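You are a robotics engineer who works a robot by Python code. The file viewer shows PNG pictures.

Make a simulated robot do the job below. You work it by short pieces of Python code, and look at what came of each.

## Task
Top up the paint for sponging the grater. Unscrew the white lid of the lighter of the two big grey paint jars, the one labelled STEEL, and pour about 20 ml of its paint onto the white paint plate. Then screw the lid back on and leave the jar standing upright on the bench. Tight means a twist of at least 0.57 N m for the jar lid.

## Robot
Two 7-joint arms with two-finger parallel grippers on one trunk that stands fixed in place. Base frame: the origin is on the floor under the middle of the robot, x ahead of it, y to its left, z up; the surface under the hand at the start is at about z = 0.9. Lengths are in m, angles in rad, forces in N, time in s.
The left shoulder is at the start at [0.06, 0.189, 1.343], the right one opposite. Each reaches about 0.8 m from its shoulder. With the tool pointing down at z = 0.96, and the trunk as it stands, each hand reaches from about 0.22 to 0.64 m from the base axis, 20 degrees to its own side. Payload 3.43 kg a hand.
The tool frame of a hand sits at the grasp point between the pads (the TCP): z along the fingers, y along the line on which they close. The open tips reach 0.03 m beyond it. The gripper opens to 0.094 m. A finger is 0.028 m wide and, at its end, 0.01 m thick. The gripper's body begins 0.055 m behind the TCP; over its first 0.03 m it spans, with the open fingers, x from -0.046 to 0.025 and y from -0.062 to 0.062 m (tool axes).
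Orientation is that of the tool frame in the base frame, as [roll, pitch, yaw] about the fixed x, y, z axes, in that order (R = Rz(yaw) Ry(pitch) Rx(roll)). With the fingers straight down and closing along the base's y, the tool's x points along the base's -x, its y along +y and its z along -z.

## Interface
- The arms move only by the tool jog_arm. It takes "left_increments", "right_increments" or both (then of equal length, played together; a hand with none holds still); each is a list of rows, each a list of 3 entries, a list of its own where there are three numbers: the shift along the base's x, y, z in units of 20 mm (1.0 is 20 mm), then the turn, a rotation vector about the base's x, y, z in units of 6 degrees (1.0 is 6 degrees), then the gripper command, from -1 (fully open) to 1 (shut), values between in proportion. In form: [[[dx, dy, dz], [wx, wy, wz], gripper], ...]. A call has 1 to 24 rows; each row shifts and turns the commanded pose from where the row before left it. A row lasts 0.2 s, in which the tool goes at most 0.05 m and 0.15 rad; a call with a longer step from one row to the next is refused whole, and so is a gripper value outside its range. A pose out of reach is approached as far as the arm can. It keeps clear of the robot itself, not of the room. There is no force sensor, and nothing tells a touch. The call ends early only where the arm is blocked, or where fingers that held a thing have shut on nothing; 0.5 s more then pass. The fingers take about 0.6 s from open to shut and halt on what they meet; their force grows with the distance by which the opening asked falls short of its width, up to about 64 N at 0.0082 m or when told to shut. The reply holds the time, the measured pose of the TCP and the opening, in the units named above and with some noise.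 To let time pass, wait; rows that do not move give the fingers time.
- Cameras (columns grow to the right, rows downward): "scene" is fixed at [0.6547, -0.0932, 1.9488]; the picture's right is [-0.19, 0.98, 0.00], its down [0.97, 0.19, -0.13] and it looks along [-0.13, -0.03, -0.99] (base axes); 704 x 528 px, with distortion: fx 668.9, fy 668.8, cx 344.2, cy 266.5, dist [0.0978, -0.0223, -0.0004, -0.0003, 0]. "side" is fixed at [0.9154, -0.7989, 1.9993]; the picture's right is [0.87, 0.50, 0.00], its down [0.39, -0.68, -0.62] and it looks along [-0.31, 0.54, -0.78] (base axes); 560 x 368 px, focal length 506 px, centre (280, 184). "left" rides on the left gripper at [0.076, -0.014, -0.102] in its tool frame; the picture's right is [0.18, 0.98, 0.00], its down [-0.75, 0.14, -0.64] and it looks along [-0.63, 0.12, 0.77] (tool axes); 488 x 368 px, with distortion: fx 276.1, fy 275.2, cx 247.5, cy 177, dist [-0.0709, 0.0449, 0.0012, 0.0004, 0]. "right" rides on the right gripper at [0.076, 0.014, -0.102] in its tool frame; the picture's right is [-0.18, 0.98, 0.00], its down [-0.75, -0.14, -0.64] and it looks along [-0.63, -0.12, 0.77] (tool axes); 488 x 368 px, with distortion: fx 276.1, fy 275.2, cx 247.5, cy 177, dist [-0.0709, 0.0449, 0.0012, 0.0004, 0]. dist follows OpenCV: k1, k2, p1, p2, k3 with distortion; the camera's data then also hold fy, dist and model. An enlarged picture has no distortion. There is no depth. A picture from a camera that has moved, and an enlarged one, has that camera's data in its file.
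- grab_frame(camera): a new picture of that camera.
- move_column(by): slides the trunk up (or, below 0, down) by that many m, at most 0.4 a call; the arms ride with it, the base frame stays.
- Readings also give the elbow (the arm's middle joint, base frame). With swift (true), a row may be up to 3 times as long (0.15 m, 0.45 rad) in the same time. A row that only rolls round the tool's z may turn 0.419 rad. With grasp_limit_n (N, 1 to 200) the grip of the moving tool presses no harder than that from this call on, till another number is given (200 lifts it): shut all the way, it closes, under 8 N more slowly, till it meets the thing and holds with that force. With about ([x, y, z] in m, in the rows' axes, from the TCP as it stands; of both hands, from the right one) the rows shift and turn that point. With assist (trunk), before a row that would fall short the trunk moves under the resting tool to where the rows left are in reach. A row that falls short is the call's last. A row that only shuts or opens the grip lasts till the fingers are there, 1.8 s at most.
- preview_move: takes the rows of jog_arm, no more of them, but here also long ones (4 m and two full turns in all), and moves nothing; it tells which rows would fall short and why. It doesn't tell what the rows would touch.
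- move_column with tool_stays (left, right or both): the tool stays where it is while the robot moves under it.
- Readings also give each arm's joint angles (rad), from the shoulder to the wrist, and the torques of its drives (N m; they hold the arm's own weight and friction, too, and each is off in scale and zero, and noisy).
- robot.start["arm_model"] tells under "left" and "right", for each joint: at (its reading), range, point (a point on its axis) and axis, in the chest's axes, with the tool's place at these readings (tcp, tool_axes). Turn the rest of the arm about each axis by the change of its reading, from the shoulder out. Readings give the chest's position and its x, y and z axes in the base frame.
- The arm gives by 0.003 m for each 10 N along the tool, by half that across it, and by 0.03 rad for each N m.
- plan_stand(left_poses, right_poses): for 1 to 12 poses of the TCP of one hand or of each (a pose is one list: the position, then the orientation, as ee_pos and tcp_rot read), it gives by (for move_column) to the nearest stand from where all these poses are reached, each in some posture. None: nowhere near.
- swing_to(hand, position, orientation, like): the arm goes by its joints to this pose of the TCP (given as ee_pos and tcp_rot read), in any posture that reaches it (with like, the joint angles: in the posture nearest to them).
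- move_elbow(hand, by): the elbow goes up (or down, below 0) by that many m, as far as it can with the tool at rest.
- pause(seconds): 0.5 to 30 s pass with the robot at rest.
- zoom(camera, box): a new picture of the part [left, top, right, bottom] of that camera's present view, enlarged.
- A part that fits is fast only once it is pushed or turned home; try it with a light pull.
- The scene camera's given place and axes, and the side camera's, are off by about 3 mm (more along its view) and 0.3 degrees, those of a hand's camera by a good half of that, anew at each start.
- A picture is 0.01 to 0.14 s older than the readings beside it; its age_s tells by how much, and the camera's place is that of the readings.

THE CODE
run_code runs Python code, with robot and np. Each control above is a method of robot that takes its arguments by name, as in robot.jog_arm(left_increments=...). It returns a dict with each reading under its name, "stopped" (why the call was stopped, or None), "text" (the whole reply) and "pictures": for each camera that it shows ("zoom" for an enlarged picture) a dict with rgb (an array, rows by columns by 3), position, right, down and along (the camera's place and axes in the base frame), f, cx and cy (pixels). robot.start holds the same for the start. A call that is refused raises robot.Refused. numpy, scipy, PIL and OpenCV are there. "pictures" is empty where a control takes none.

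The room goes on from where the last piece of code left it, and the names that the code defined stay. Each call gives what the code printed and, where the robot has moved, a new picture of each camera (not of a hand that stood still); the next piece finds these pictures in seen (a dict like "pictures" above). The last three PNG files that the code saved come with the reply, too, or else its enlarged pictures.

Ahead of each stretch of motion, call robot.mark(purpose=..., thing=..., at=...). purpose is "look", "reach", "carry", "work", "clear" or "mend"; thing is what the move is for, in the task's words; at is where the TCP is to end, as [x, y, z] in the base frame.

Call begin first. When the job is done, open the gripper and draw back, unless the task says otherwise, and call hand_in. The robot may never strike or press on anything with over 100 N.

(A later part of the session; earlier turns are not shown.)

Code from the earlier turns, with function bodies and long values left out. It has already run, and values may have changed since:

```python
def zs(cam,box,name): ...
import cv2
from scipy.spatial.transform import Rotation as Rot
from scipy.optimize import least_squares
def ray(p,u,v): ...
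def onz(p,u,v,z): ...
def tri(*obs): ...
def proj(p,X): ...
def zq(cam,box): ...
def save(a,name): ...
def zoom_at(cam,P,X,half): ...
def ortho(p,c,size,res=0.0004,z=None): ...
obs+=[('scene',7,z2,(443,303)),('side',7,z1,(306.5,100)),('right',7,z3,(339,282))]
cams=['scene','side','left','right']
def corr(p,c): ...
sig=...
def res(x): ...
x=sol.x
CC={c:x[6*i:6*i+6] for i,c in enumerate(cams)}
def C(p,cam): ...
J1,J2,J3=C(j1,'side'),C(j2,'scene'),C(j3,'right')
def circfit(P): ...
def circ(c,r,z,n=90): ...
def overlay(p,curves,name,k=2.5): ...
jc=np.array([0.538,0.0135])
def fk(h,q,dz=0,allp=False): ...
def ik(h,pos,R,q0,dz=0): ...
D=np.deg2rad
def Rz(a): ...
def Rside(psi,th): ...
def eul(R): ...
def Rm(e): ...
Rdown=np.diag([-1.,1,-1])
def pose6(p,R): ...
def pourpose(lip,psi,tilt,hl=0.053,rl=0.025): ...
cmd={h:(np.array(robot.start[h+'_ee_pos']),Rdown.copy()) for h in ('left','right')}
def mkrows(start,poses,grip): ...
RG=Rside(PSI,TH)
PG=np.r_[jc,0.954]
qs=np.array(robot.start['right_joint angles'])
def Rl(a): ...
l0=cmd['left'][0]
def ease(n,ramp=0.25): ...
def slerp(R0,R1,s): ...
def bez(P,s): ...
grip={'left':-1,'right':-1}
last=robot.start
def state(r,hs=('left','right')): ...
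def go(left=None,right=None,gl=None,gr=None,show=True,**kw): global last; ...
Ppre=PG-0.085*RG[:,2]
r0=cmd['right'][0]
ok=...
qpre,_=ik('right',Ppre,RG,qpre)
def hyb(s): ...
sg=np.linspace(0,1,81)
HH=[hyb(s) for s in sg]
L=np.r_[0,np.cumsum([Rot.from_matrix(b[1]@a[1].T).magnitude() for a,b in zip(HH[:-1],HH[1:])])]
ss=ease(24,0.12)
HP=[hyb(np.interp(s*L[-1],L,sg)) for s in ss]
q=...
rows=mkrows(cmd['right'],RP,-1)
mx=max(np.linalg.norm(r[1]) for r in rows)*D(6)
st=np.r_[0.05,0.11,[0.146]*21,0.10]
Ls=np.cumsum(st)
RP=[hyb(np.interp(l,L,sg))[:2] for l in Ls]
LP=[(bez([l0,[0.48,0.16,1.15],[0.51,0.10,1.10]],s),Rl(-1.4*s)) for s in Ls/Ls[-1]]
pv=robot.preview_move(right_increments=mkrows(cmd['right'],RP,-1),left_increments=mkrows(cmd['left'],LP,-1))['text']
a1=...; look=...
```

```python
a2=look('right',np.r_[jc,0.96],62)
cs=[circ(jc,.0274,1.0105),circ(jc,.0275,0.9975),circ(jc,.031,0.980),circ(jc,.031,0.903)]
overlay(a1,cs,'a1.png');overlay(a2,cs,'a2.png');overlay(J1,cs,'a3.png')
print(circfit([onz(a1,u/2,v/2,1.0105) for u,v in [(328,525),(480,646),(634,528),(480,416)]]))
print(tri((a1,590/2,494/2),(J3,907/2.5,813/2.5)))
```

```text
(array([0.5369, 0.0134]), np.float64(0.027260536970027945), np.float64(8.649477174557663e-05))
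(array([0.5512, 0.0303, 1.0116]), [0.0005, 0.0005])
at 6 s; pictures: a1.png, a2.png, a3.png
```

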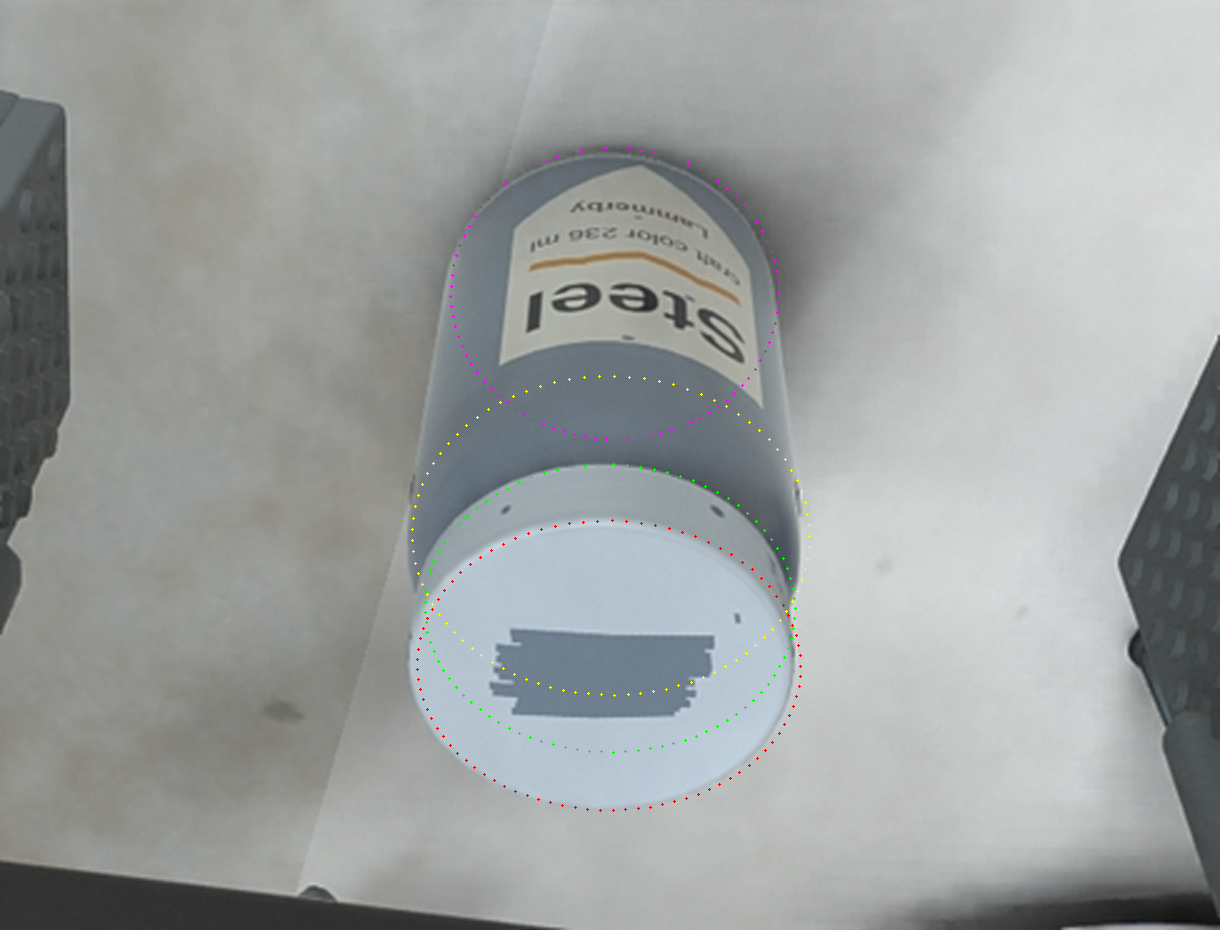

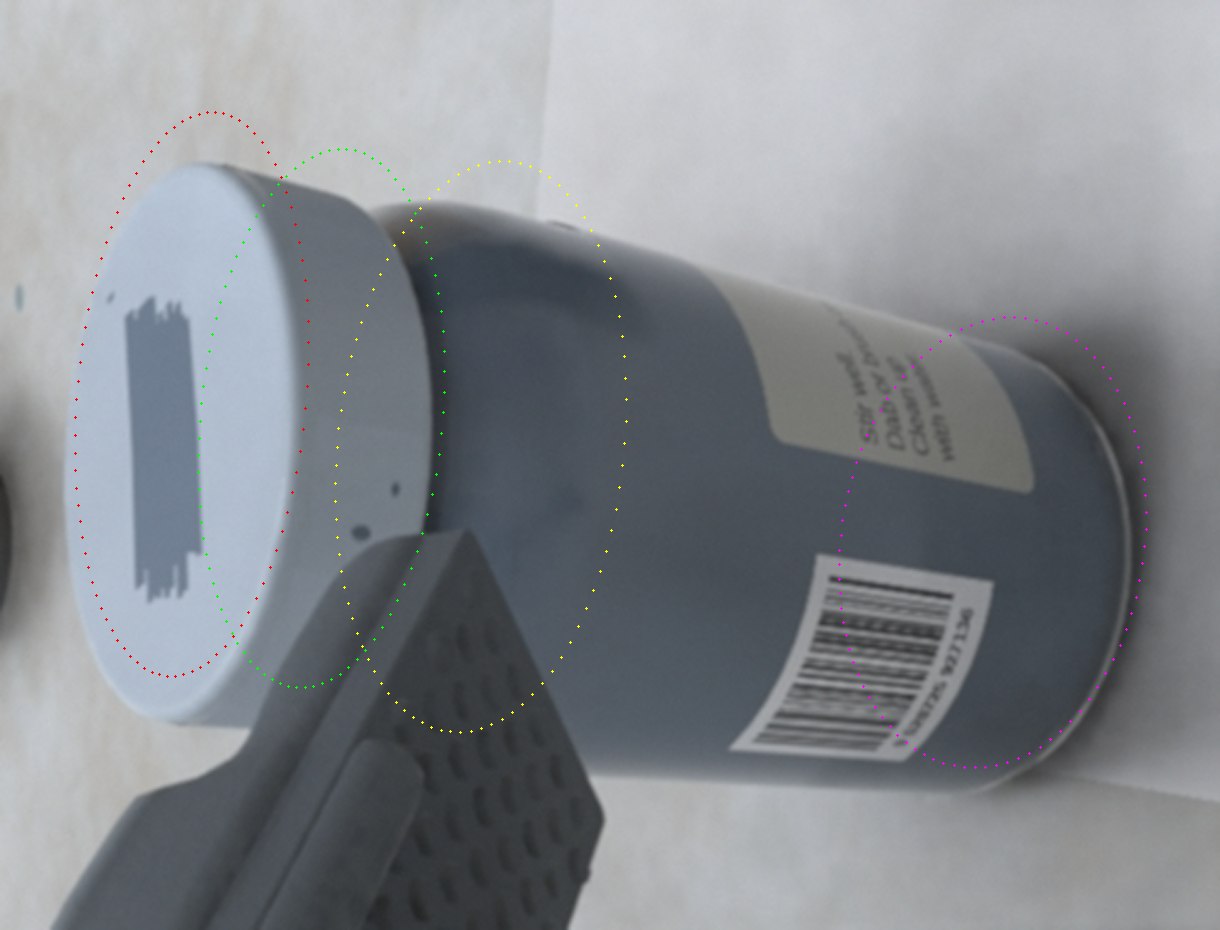

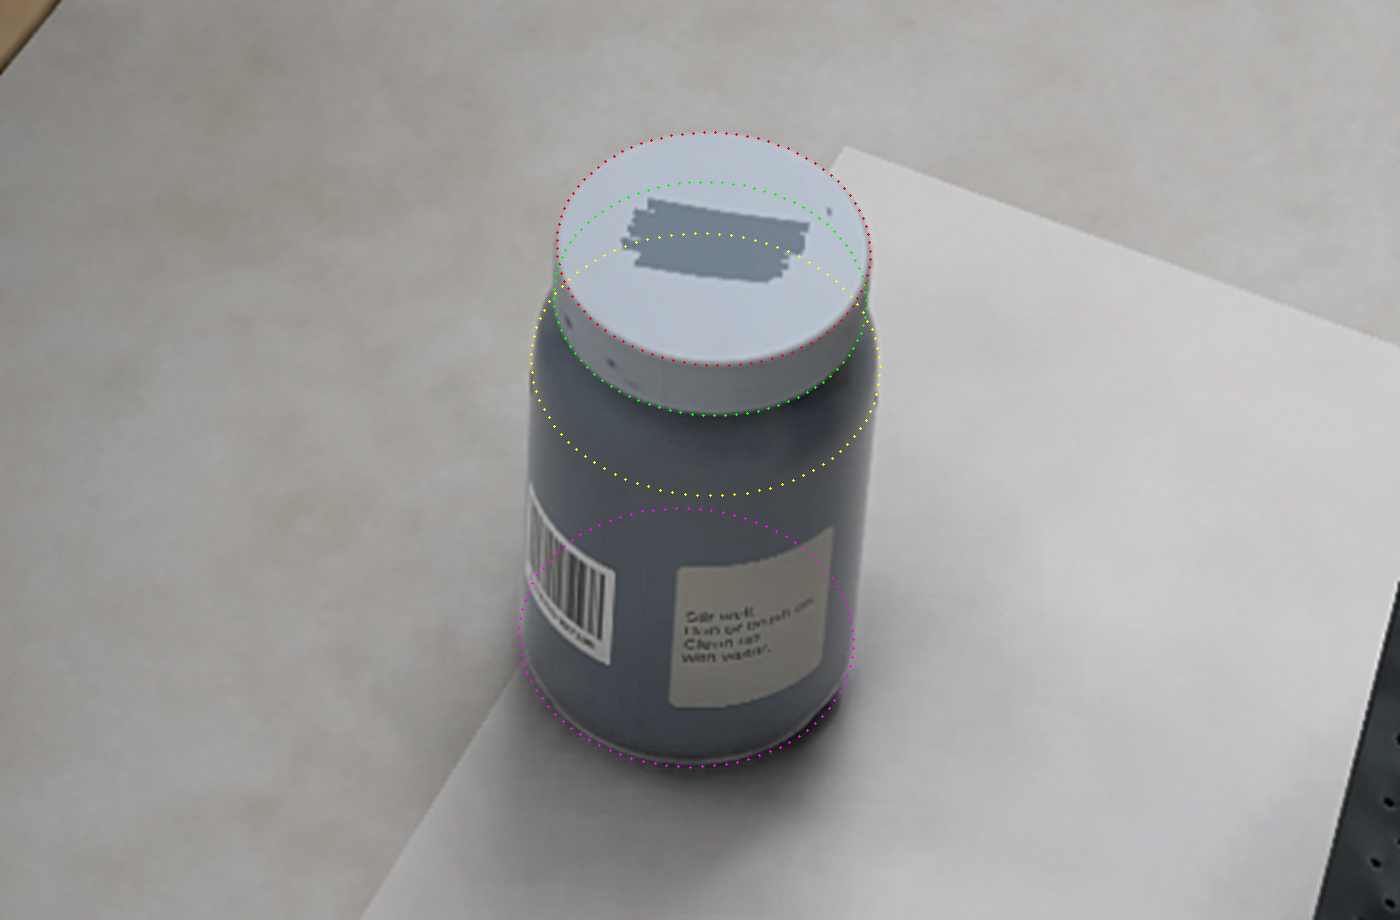

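```python
for i in range(4):
    g=robot.grab_frame(camera='right');P=g['pictures']['right'];print(P['position'],P['along'],P['right'],P['age_s'],g.get('right_ee_pos'),g.get('right_tcp_rot'),g.get('t'))
print(g['text'])
p=np.array(last['right_ee_pos']);R=Rm(last['right_tcp_rot']);print(p+R@[0.076,0.014,-0.102],R@[-0.63,-0.12,0.77], fk('right',last['right_joint angles'])[0])
def line(a,b,n=20):return np.linspace(a,b,n)
def fingers(p,R,w):
    out=[]
    for s in (-1,1):
        pts_=np.vstack([line([-.014,s*w/2,0],[-.014,s*w/2,.03]),line([-.014,s*w/2,.03],[.014,s*w/2,.03]),line([.014,s*w/2,.03],[.014,s*w/2,0])])
        out.append(pts_@R.T+p)
    return out
b1=look('scene',p,55);b2=look('side',p,35);b3=C(zq('right',[80,30,400,270]),'right')
for b,n in ((b1,'a1'),(b2,'a2'),(b3,'a3')):overlay(b,fingers(p,R,.094)+cs,n+'.png',2)
```

```text
[ 0.5329 -0.1969  1.0945] [-0.1365  0.6531 -0.7449] [ 0.1601 -0.7275 -0.6672] 0.048 None None None
[ 0.5329 -0.1969  1.0945] [-0.1365  0.6531 -0.7449] [ 0.1601 -0.7275 -0.6672] 0.048 None None None
[ 0.5329 -0.1969  1.0945] [-0.1365  0.6531 -0.7449] [ 0.1601 -0.7275 -0.6672] 0.048 None None None
[ 0.5329 -0.1969  1.0945] [-0.1365  0.6531 -0.7449] [ 0.1601 -0.7275 -0.6672] 0.048 None None None
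taken
[ 0.5328 -0.1967  1.0946] [-0.1347  0.6565 -0.7451] [ 0.5204 -0.112   1.0001]
at 6 s; pictures: a1.png, a2.png, a3.png
```

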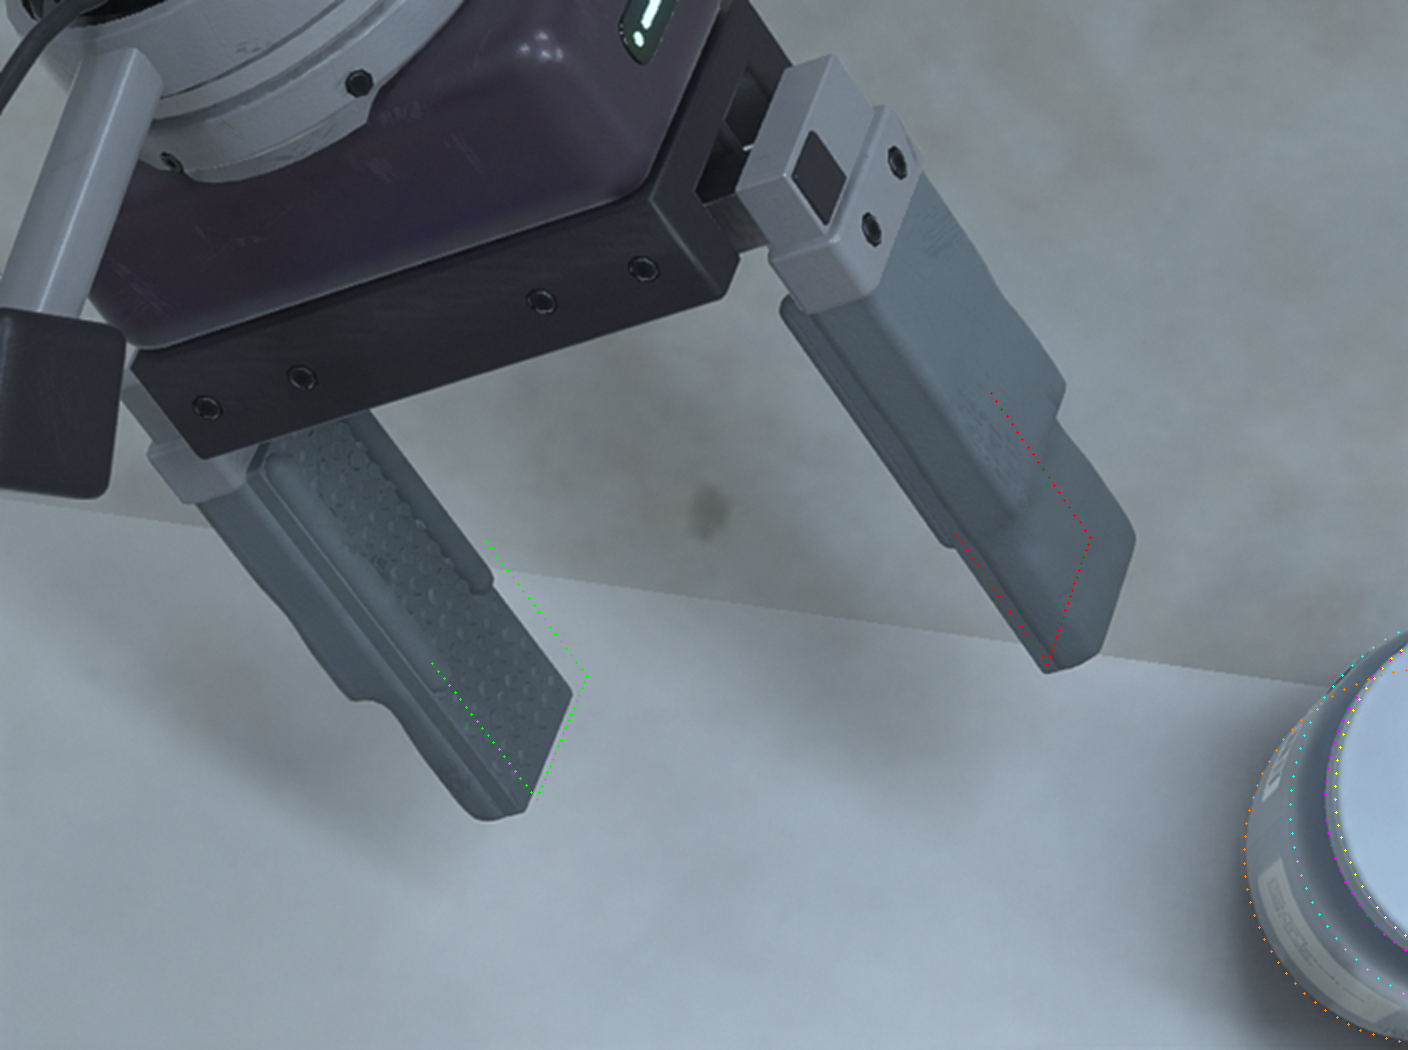

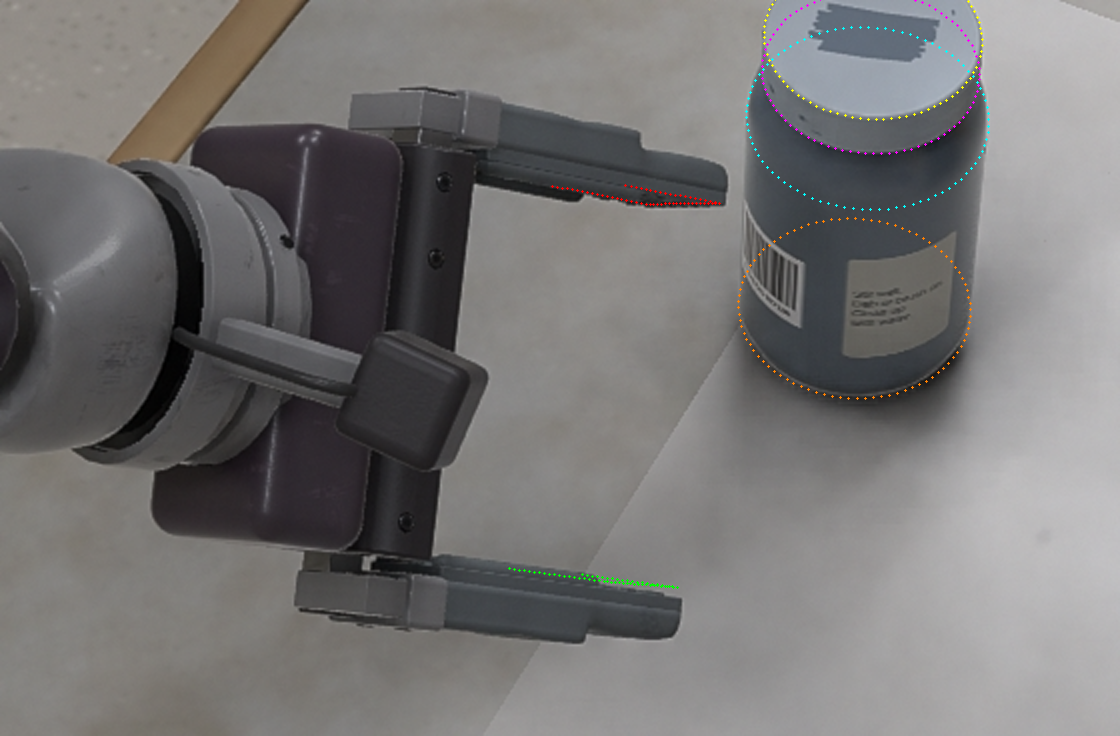

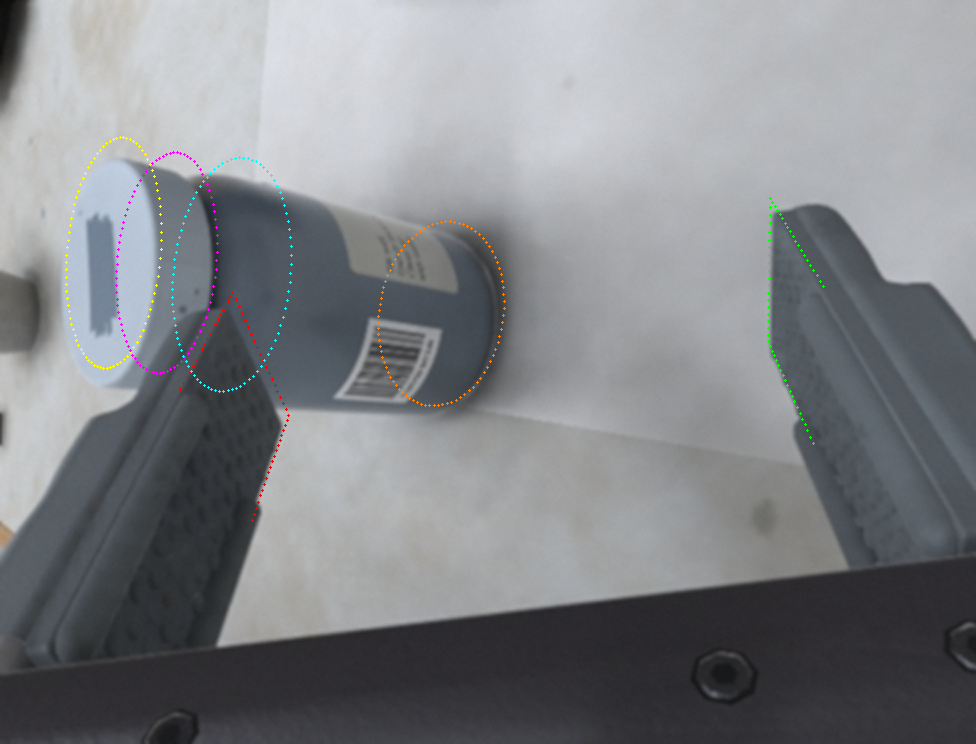

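```python
def uncorr(q,c):
    A2=np.stack([q['right'],q['down'],q['along']],1);A=A2@Rot.from_rotvec(c[3:]).as_matrix().T
    p=dict(q);p['position']=q['position']-A@c[:3];p['right'],p['down'],p['along']=A.T;return p
ra1=uncorr(a1,CC['left']);ra2=uncorr(a2,CC['right']);rb1=uncorr(b1,CC['scene']);rb3=uncorr(b3,CC['right'])
obs2=[(c,i,p_,uv,None if c in('scene','side') else (0 if c=='left' else 1)) for c,i,p_,uv in obs]
obs2+=[('left',7,ra1,np.array([737,618])/2.5,2),('left',3,ra1,np.array([283,711])/2.5,2),('right',7,ra2,np.array([110,298])/2.5,3),('right',3,rb3,np.array([765,516])/2,3),('right',5,ra2,np.array([19,298])/2.5,3)]
pR=np.array(last['right_ee_pos']);RR=Rm(last['right_tcp_rot'])
fob=[('right',rb3,(222,308),1,-1),('right',rb3,(281,428),-1,-1),('right',rb3,(774,210),1,1),('right',rb3,(769,352),-1,1),('scene',rb1,(572,693),-1,1),('scene',rb1,(1046,672),1,-1),('scene',rb1,(524,810),1,1)]
def res2(x):
    Cc={c:x[6*i:6*i+6] for i,c in enumerate(cams)};zb=x[24];P=x[25:39].reshape(7,2);Lp=x[39:42];E=x[42:66].reshape(4,6);f=x[66:69]
    r=[]
    for cam,i,p,uv,e in obs2:
        X=Lp if i==7 else np.r_[P[i],zb]
        o,d=ray(corr(p,Cc[cam]+(0 if e is None else E[e])),*uv);r+=list(np.cross(d,X-o)/0.0004)
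    A=np.stack([rb3['right'],rb3['down'],rb3['along']],1)
    for cam,p,uv,sx,sy in fob:
        X=pR+RR@(f*[sx,sy,1])
        if cam=='scene':X=X+A@E[3][:3]+np.cross(A@E[3][3:],X-rb3['position'])
        o,d=ray(corr(p,Cc[cam]),uv[0]/2,uv[1]/2);r+=list(np.cross(d,X-o)/0.0005)
    for c in cams:r+=list(Cc[c]/sig[c])
    r+=list((E/[.0006,.0006,.0006,.002,.002,.002]).ravel());r+=list((f-[.014,.047,.03])/0.0005)
    r.append((zb-0.9)/0.005)
    return np.array(r)
sol2=least_squares(res2,np.r_[x,np.zeros(24),.014,.047,.03],x_scale=0.001);x2=sol2.x
CCold=CC;CC={c:x2[6*i:6*i+6] for i,c in enumerate(cams)}
print(CC,x2[24],x2[39:42],x[39:42],x2[42:66].reshape(4,6),x2[66:],sol2.cost)
```

```text
{'scene': array([-0.0006, -0.0025,  0.0011,  0.0081,  0.0005, -0.0026]), 'side': array([-0.0014,  0.0002,  0.0009, -0.0015, -0.0035,  0.0023]), 'left': array([-0.0002, -0.0002, -0.0004, -0.0001, -0.    , -0.0001]), 'right': array([ 0.0016, -0.0023,  0.0016, -0.0006,  0.0001,  0.0012])} 0.9000421553059584 [0.5504 0.0308 1.011 ] [0.552  0.0304 1.0112] [[ 0.0001 -0.0001 -0.      0.0004  0.0005  0.0001]
 [ 0.0002  0.0001 -0.     -0.0008 -0.0001 -0.0005]
 [-0.0001  0.     -0.     -0.0005 -0.0005 -0.0002]
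 [ 0.0001 -0.0005 -0.0001  0.0003  0.0002  0.0002]] [0.0138 0.0479 0.0298] 13.690882272687126
at 6 s; pictures: none, as the robot has not moved
```

```python
dj=np.array([-0.0016,0.0004,0]);jc=jc+dj[:2];PG=np.r_[jc,0.954]
rem=L[-1]-Ls[-1];st2=np.array([.08,.14,.14,.14,.14,.14,.12,.09,.05]);st2*=rem/st2.sum()
RP=[hyb(np.interp(l,L,sg))[:2] for l in Ls[-1]+np.cumsum(st2)];RP[-1]=(Ppre,RG)
RP=[(p+dj*(i+1)/9,R) for i,(p,R) in enumerate(RP)]+[(Ppre+dj,RG)]*6
adv=np.r_[np.zeros(6),np.cumsum([.003,.007,.011,.015,.015,.014,.011,.006,.003])]
RP=[(p+RG[:,2]*a,R) for (p,R),a in zip(RP,adv)];RP[-1]=(PG,RG)
for p,R in RP:
    tips=[p+R@[sx*.014,sy*.047,z] for sx in(-1,1) for sy in (-1,1,-1.25,1.25) for z in (0,.03)]
    print(p,min(np.linalg.norm(t[:2]-jc) for t in tips).round(3)-.031)
YAW0=-3.2
s_=ease(15,0.15);lc=cmd['left'][0]
LP=[(bez([lc,np.r_[jc+[-0.003,0.01],1.095],np.r_[jc,1.056]],s),Rl(-1.4+(YAW0+1.4)*s)) for s in s_]
gl=list(np.linspace(-1,-0.6,15))
pv=robot.preview_move(right_increments=mkrows(cmd['right'],RP,-1),left_increments=mkrows(cmd['left'],LP,gl))['text'];print(pv)
if pv.startswith('every'):
    r=go(left=LP,right=RP,gl=gl)
    cs=[circ(jc,.0274,1.0105),circ(jc,.0275,0.9975),circ(jc,.031,0.980),circ(jc,.031,0.903)]
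    overlay(C(robot.grab_frame(camera='right')['pictures']['right'],'right'),cs,'a1.png')
```

```text
[ 0.522  -0.1098  0.9945] 0.031
[ 0.5211 -0.1024  0.9885] 0.027000000000000003
[ 0.5198 -0.0952  0.9832] 0.025
[ 0.518  -0.0884  0.9786] 0.027000000000000003
[ 0.5158 -0.0818  0.9747] 0.027999999999999997
[ 0.5133 -0.0756  0.9715] 0.031
[ 0.5119 -0.0678  0.9688] 0.032
[ 0.5123 -0.0577  0.9664] 0.03
[ 0.5148 -0.0455  0.964 ] 0.026000000000000002
[ 0.5198 -0.0316  0.9617] 0.019000000000000003
[ 0.5249 -0.0177  0.9593] 0.016
[ 0.5296 -0.0047  0.9571] 0.017
[0.5334 0.0055 0.9554] 0.016
[0.5354 0.0111 0.9545] 0.016
[0.5364 0.0139 0.954 ] 0.016
every row is in reach
t 9.6 stopped None chest z 1.3418
  left [0.5364 0.012  1.0569] err mm [ 0.  -1.9  0.9] rot err [0.001 0.006 0.001] w 0.075 
    q [-0.358, 1.045, 0.199, 1.162, -0.002, 0.738, -2.838] tau [-0.28, -16.04, -8.92, -3.96, 0.03, -0.05, 0.05]
  right [0.5348 0.0135 0.9547] err mm [-1.6 -0.4  0.7] rot err [ 0.002 -0.001  0.001] w 0.094 
    q [-0.033, 1.55, 0.682, 0.494, -1.281, -1.279, -2.742] tau [0.03, -15.74, -7.91, -2.59, 0.47, -1.21, -0.02]
at 10 s; pictures: scene, right, left, side, a1.png
```

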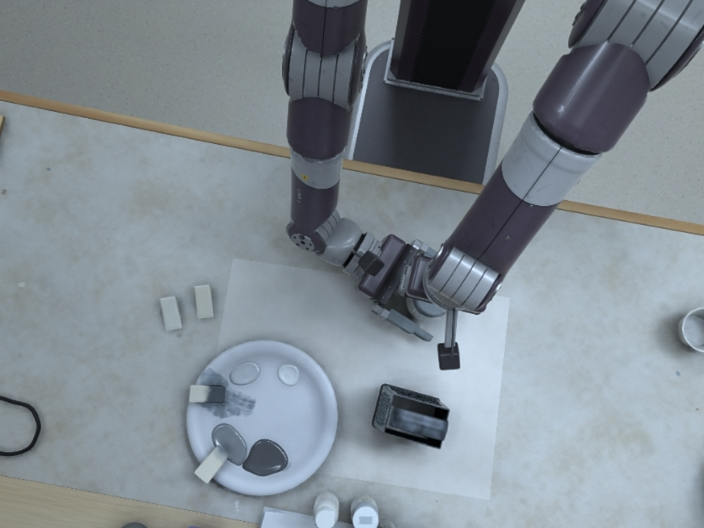

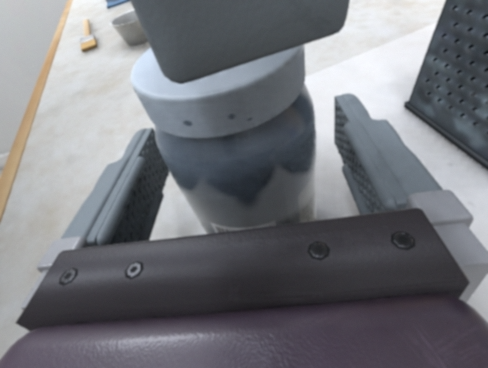

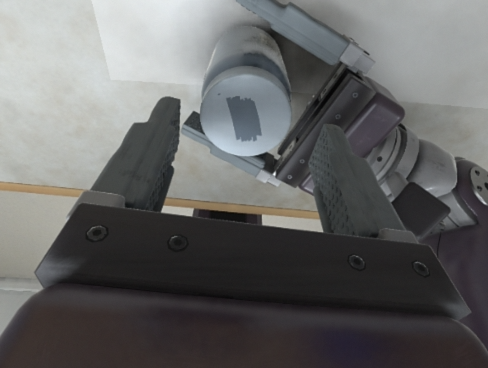

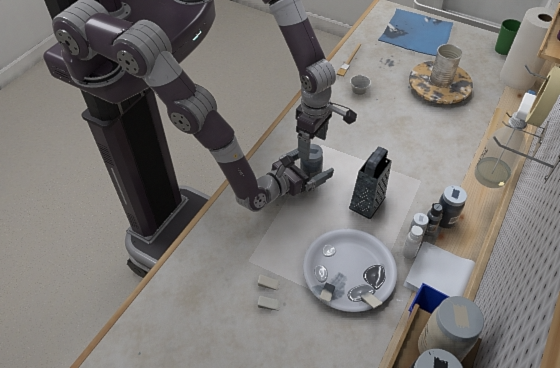

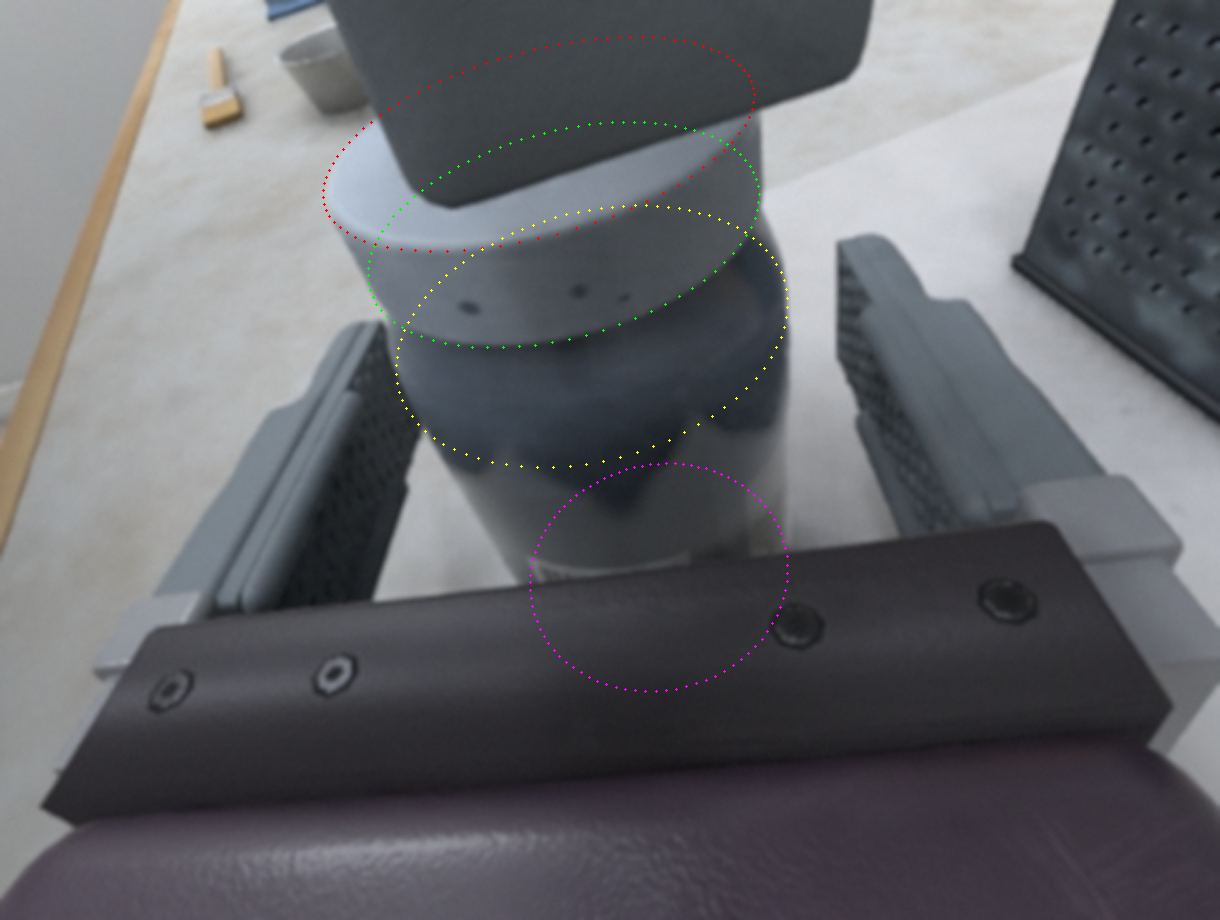

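```python
def edgefit(p,c,r,z,angs=None,w=0.003,sign=None):
    # fit a horizontal circle to the strongest radial edge
    g=np.asarray(p['rgb']).astype('float32');g=cv2.GaussianBlur(g,(0,0),1.0);P=[]
    for a in (np.linspace(0,2*np.pi,48,endpoint=False) if angs is None else angs):
        rr=np.linspace(r-w,r+w,61);X=np.stack([c[0]+rr*np.cos(a),c[1]+rr*np.sin(a),np.full(61,z)],1);uv=proj(p,X).astype('float32')
        if uv.min()<0 or uv[:,0].max()>=g.shape[1] or uv[:,1].max()>=g.shape[0]:continue
        v=cv2.remap(g,uv[None,:,0],uv[None,:,1],cv2.INTER_LINEAR)[0];d=np.linalg.norm(np.gradient(v,axis=0),axis=1);P.append(X[d.argmax()])
    P=np.array(P);s=least_squares(lambda y:np.linalg.norm(P[:,:2]-y[:2],axis=1)-y[2],[c[0],c[1],r],loss='cauchy',f_scale=0.0002,x_scale=.001);return s.x,np.median(np.abs(s.fun))
a1=look('left',np.r_[jc,1.01],60);print(edgefit(a1,jc,.0274,1.0105))
def sync(h):cmd[h]=(np.array(last[h+'_ee_pos']),Rm(last[h+'_tcp_rot']))
sync('left');sync('right')
ZL=1.0285
s_=ease(6,0.3);lc,lR=cmd['left']
LP=[(np.r_[lc[:2]+(jc-lc[:2])*min(1,2*s),lc[2]+(ZL-lc[2])*s],slerp(lR,Rl(YAW0),s)) for s in s_]
RP=[(PG,RG)]*6
robot.mark(purpose='reach',thing='white lid of the STEEL jar',at=[float(jc[0]),float(jc[1]),ZL])
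r=go(left=LP,right=RP,gr=1,grasp_limit_n=45)
a1=look('left',np.r_[jc,1.01],90);print(edgefit(a1,jc,.0274,1.0105));overlay(a1,cs,'a1.png',2)
a2=look('side',np.r_[jc,1.0],35,'a2.png')
```

```text
(array([0.5352, 0.0129, 0.029 ]), np.float64(0.0004896160945963013))
t 11.3 stopped None chest z 1.3418
  left [0.5372 0.0144 1.0273] err mm [ 0.8  0.5 -1.2] rot err [ 0.006 -0.002 -0.005] w 0.075 
    q [-0.356, 1.105, 0.213, 1.131, -0.009, 0.691, -2.843] tau [-0.33, -16.31, -8.8, -3.75, 0.03, -0.03, 0.03]
  right [0.5367 0.0154 0.9534] err mm [ 0.3  1.5 -0.6] rot err [-0.001  0.001  0.002] w 0.0652 
    q [-0.035, 1.557, 0.674, 0.489, -1.283, -1.272, -2.733] tau [0.02, -15.16, -8.1, -2.7, 0.44, -1.08, 0.04]
(array([0.5366, 0.0134, 0.0271]), np.float64(0.00014892093152228496))
at 11 s; pictures: scene, right, left, side, a1.png, a2.png
```

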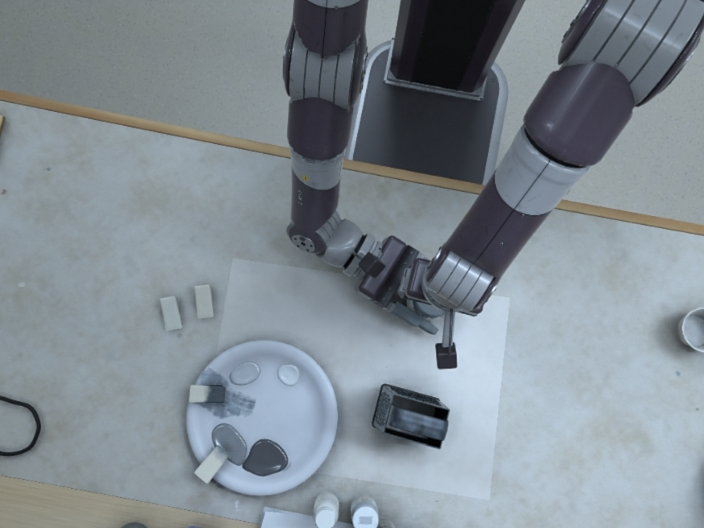

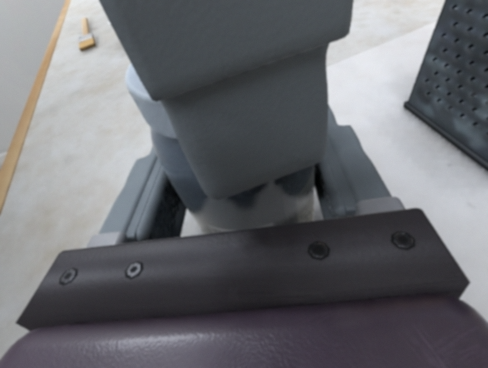

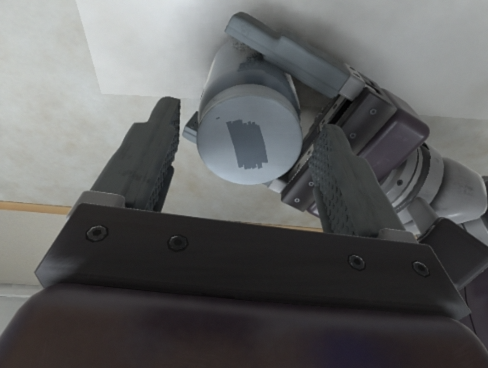

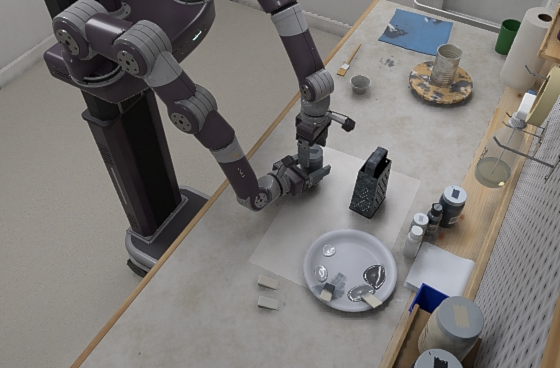

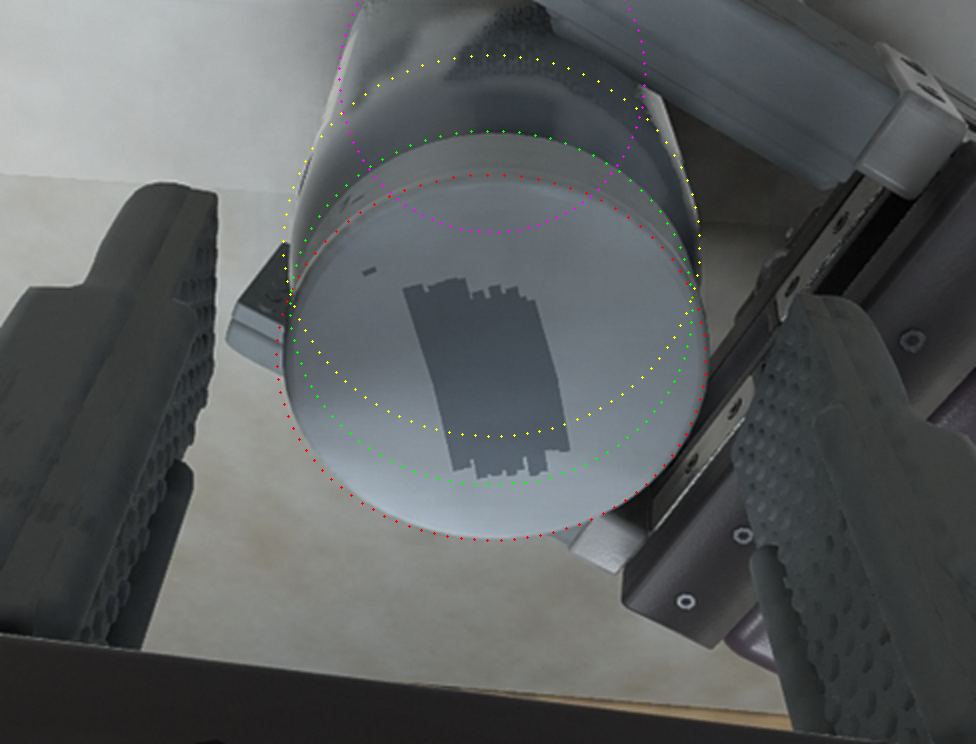

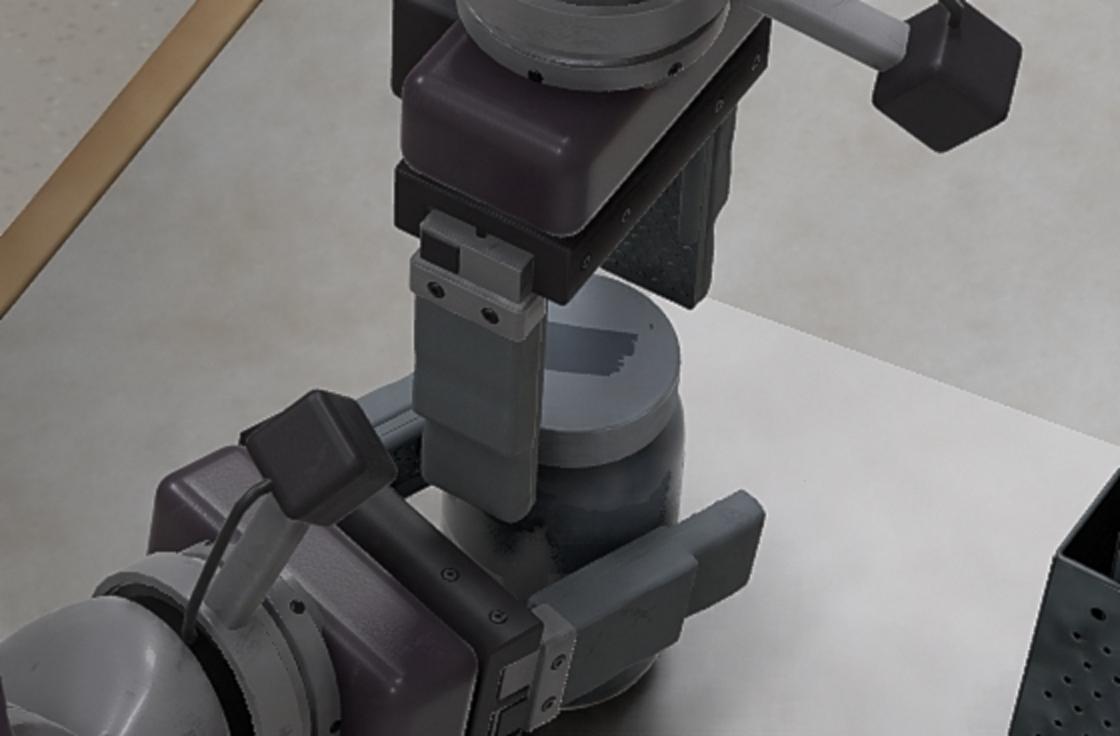

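```python
robot.mark(purpose='work',thing='unscrew the white lid of the STEEL jar',at=[float(jc[0]),float(jc[1]),ZL+0.003])
L0=cmd['left'][0].copy();pitch=0.003
def lidpose(a,dz=None):return (L0+[0,0,pitch*a/(2*np.pi) if dz is None else dz],Rl(YAW0+a))
A=np.cumsum([0,0,.04,.06,.09,.12,.147,.147,.147,.147,.147,.147,.11])
r=go(left=[lidpose(a) for a in A],gl=1,grasp_limit_n=45);ang=A[-1]
a1=look('left',np.r_[jc,1.01],90);print(edgefit(a1,jc,.0274,1.011));overlay(a1,cs,'a1.png',2)
a2=C(zq('right',[110,10,340,183]),'right');overlay(a2,cs,'a2.png');R_q=a2
```

```text
t 14.9 stopped None chest z 1.3418
  left [0.536  0.0152 1.0298] err mm [-0.4  1.3  0.7] rot err [ 0.006 -0.    -0.002] w 0.054 
    q [-0.354, 1.1, 0.223, 1.119, -0.007, 0.7, -1.539] tau [0.88, -15.73, -8.71, -3.57, -0.1, 0.16, 0.07]
  right [0.5364 0.0158 0.9531] err mm [ 0.   1.9 -0.9] rot err [-0.002  0.003  0.001] w 0.0631 
    q [-0.035, 1.555, 0.674, 0.49, -1.281, -1.271, -2.733] tau [1.18, -15.37, -8.44, -2.61, 0.61, -1.05, 0.13]
(array([0.5367, 0.0139, 0.0271]), np.float64(0.00013852421173542358))
at 15 s; pictures: scene, left, side, a1.png, a2.png
```

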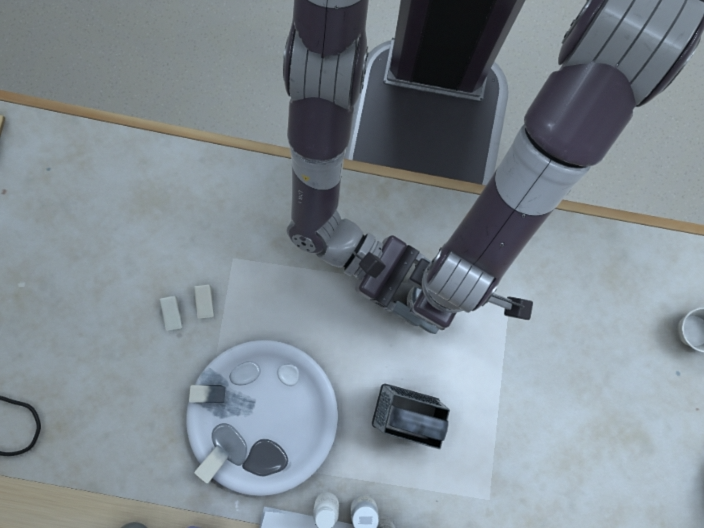

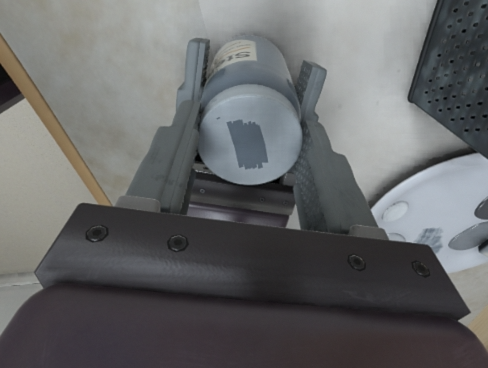

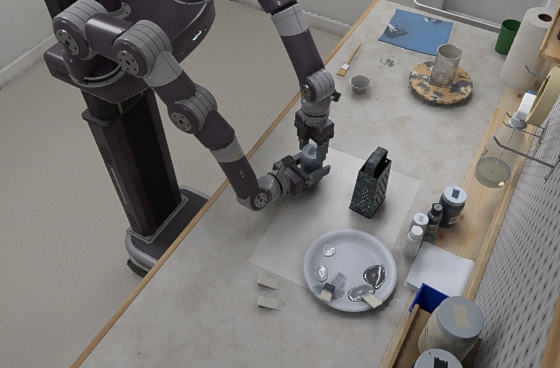

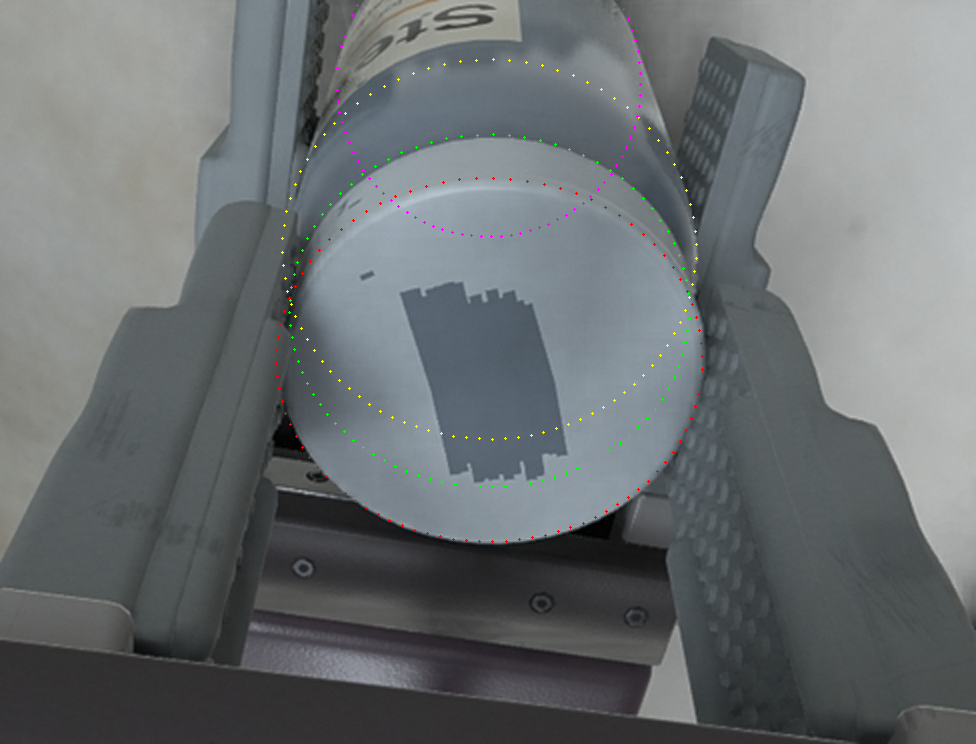

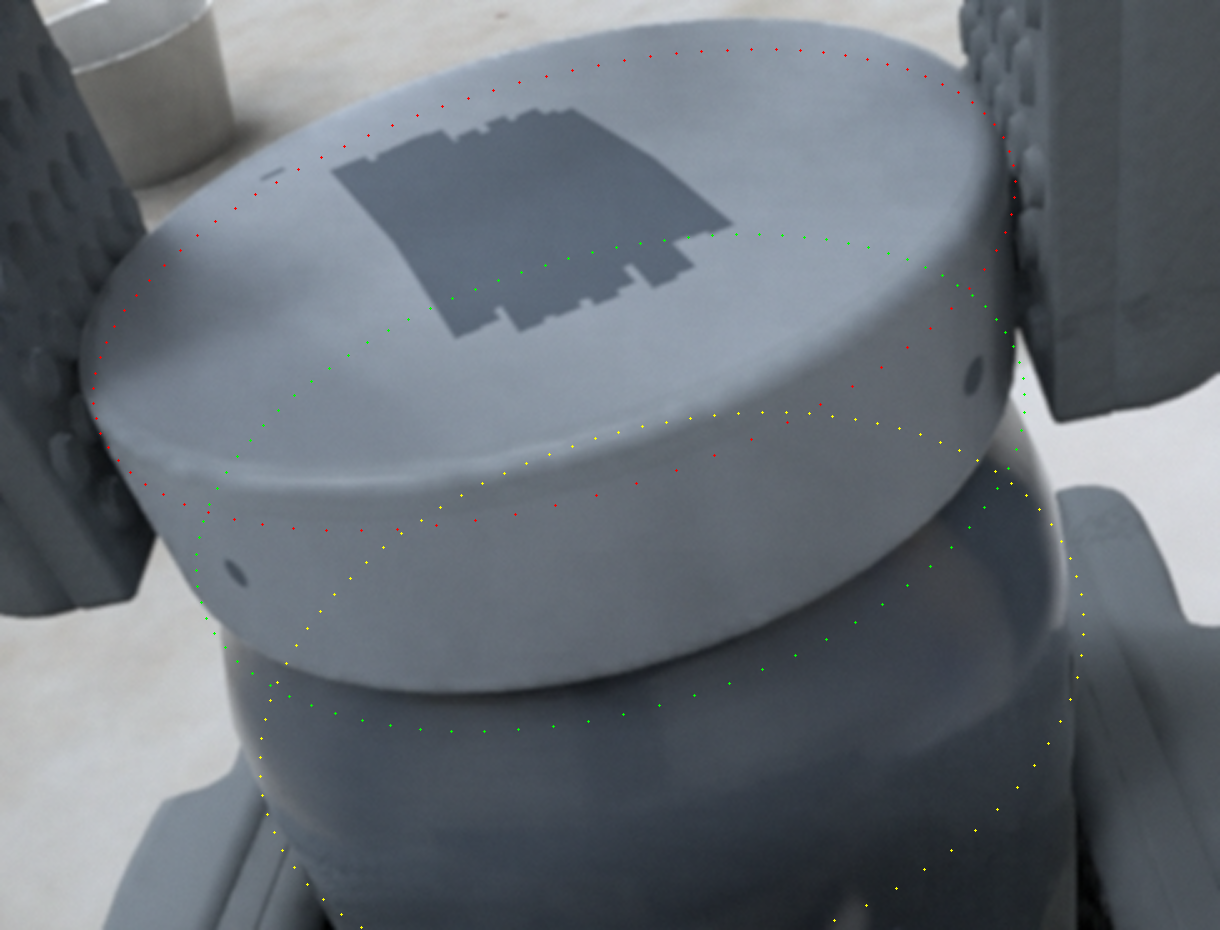

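```python
pitch=0.0042
A=ang+np.cumsum([.08]+[.147]*21+[.09])
r=go(left=[lidpose(a) for a in A]);ang=A[-1];print(ang)
a1=look('left',np.r_[jc,1.01],90);print(edgefit(a1,jc,.0274,1.0135));overlay(a1,cs,'a1.png',2)
a2=C(zq('right',[110,10,340,183]),'right');overlay(a2,cs,'a2.png');R_q2=a2
```

```text
t 19.9 stopped None chest z 1.343
  left [0.5359 0.0141 1.0302] err mm [-0.5  0.2 -1.3] rot err [-0.005  0.006 -0.006] w 0.054 
    q [-0.351, 1.086, 0.248, 1.1, 0.007, 0.709, 1.7] tau [-0.98, -17.29, -10.27, -4.73, 0.2, -0.05, 0.1]
  right [0.5365 0.015  0.9533] err mm [ 0.1  1.1 -0.7] rot err [0.003 0.005 0.002] w 0.0631 
    q [-0.033, 1.557, 0.674, 0.49, -1.283, -1.274, -2.731] tau [-0.19, -15.31, -7.57, -2.15, 0.29, -0.85, 0.01]
4.558999999999998
(array([0.5358, 0.0137, 0.0269]), np.float64(9.374059797216151e-05))
at 20 s; pictures: scene, left, side, a1.png, a2.png
```

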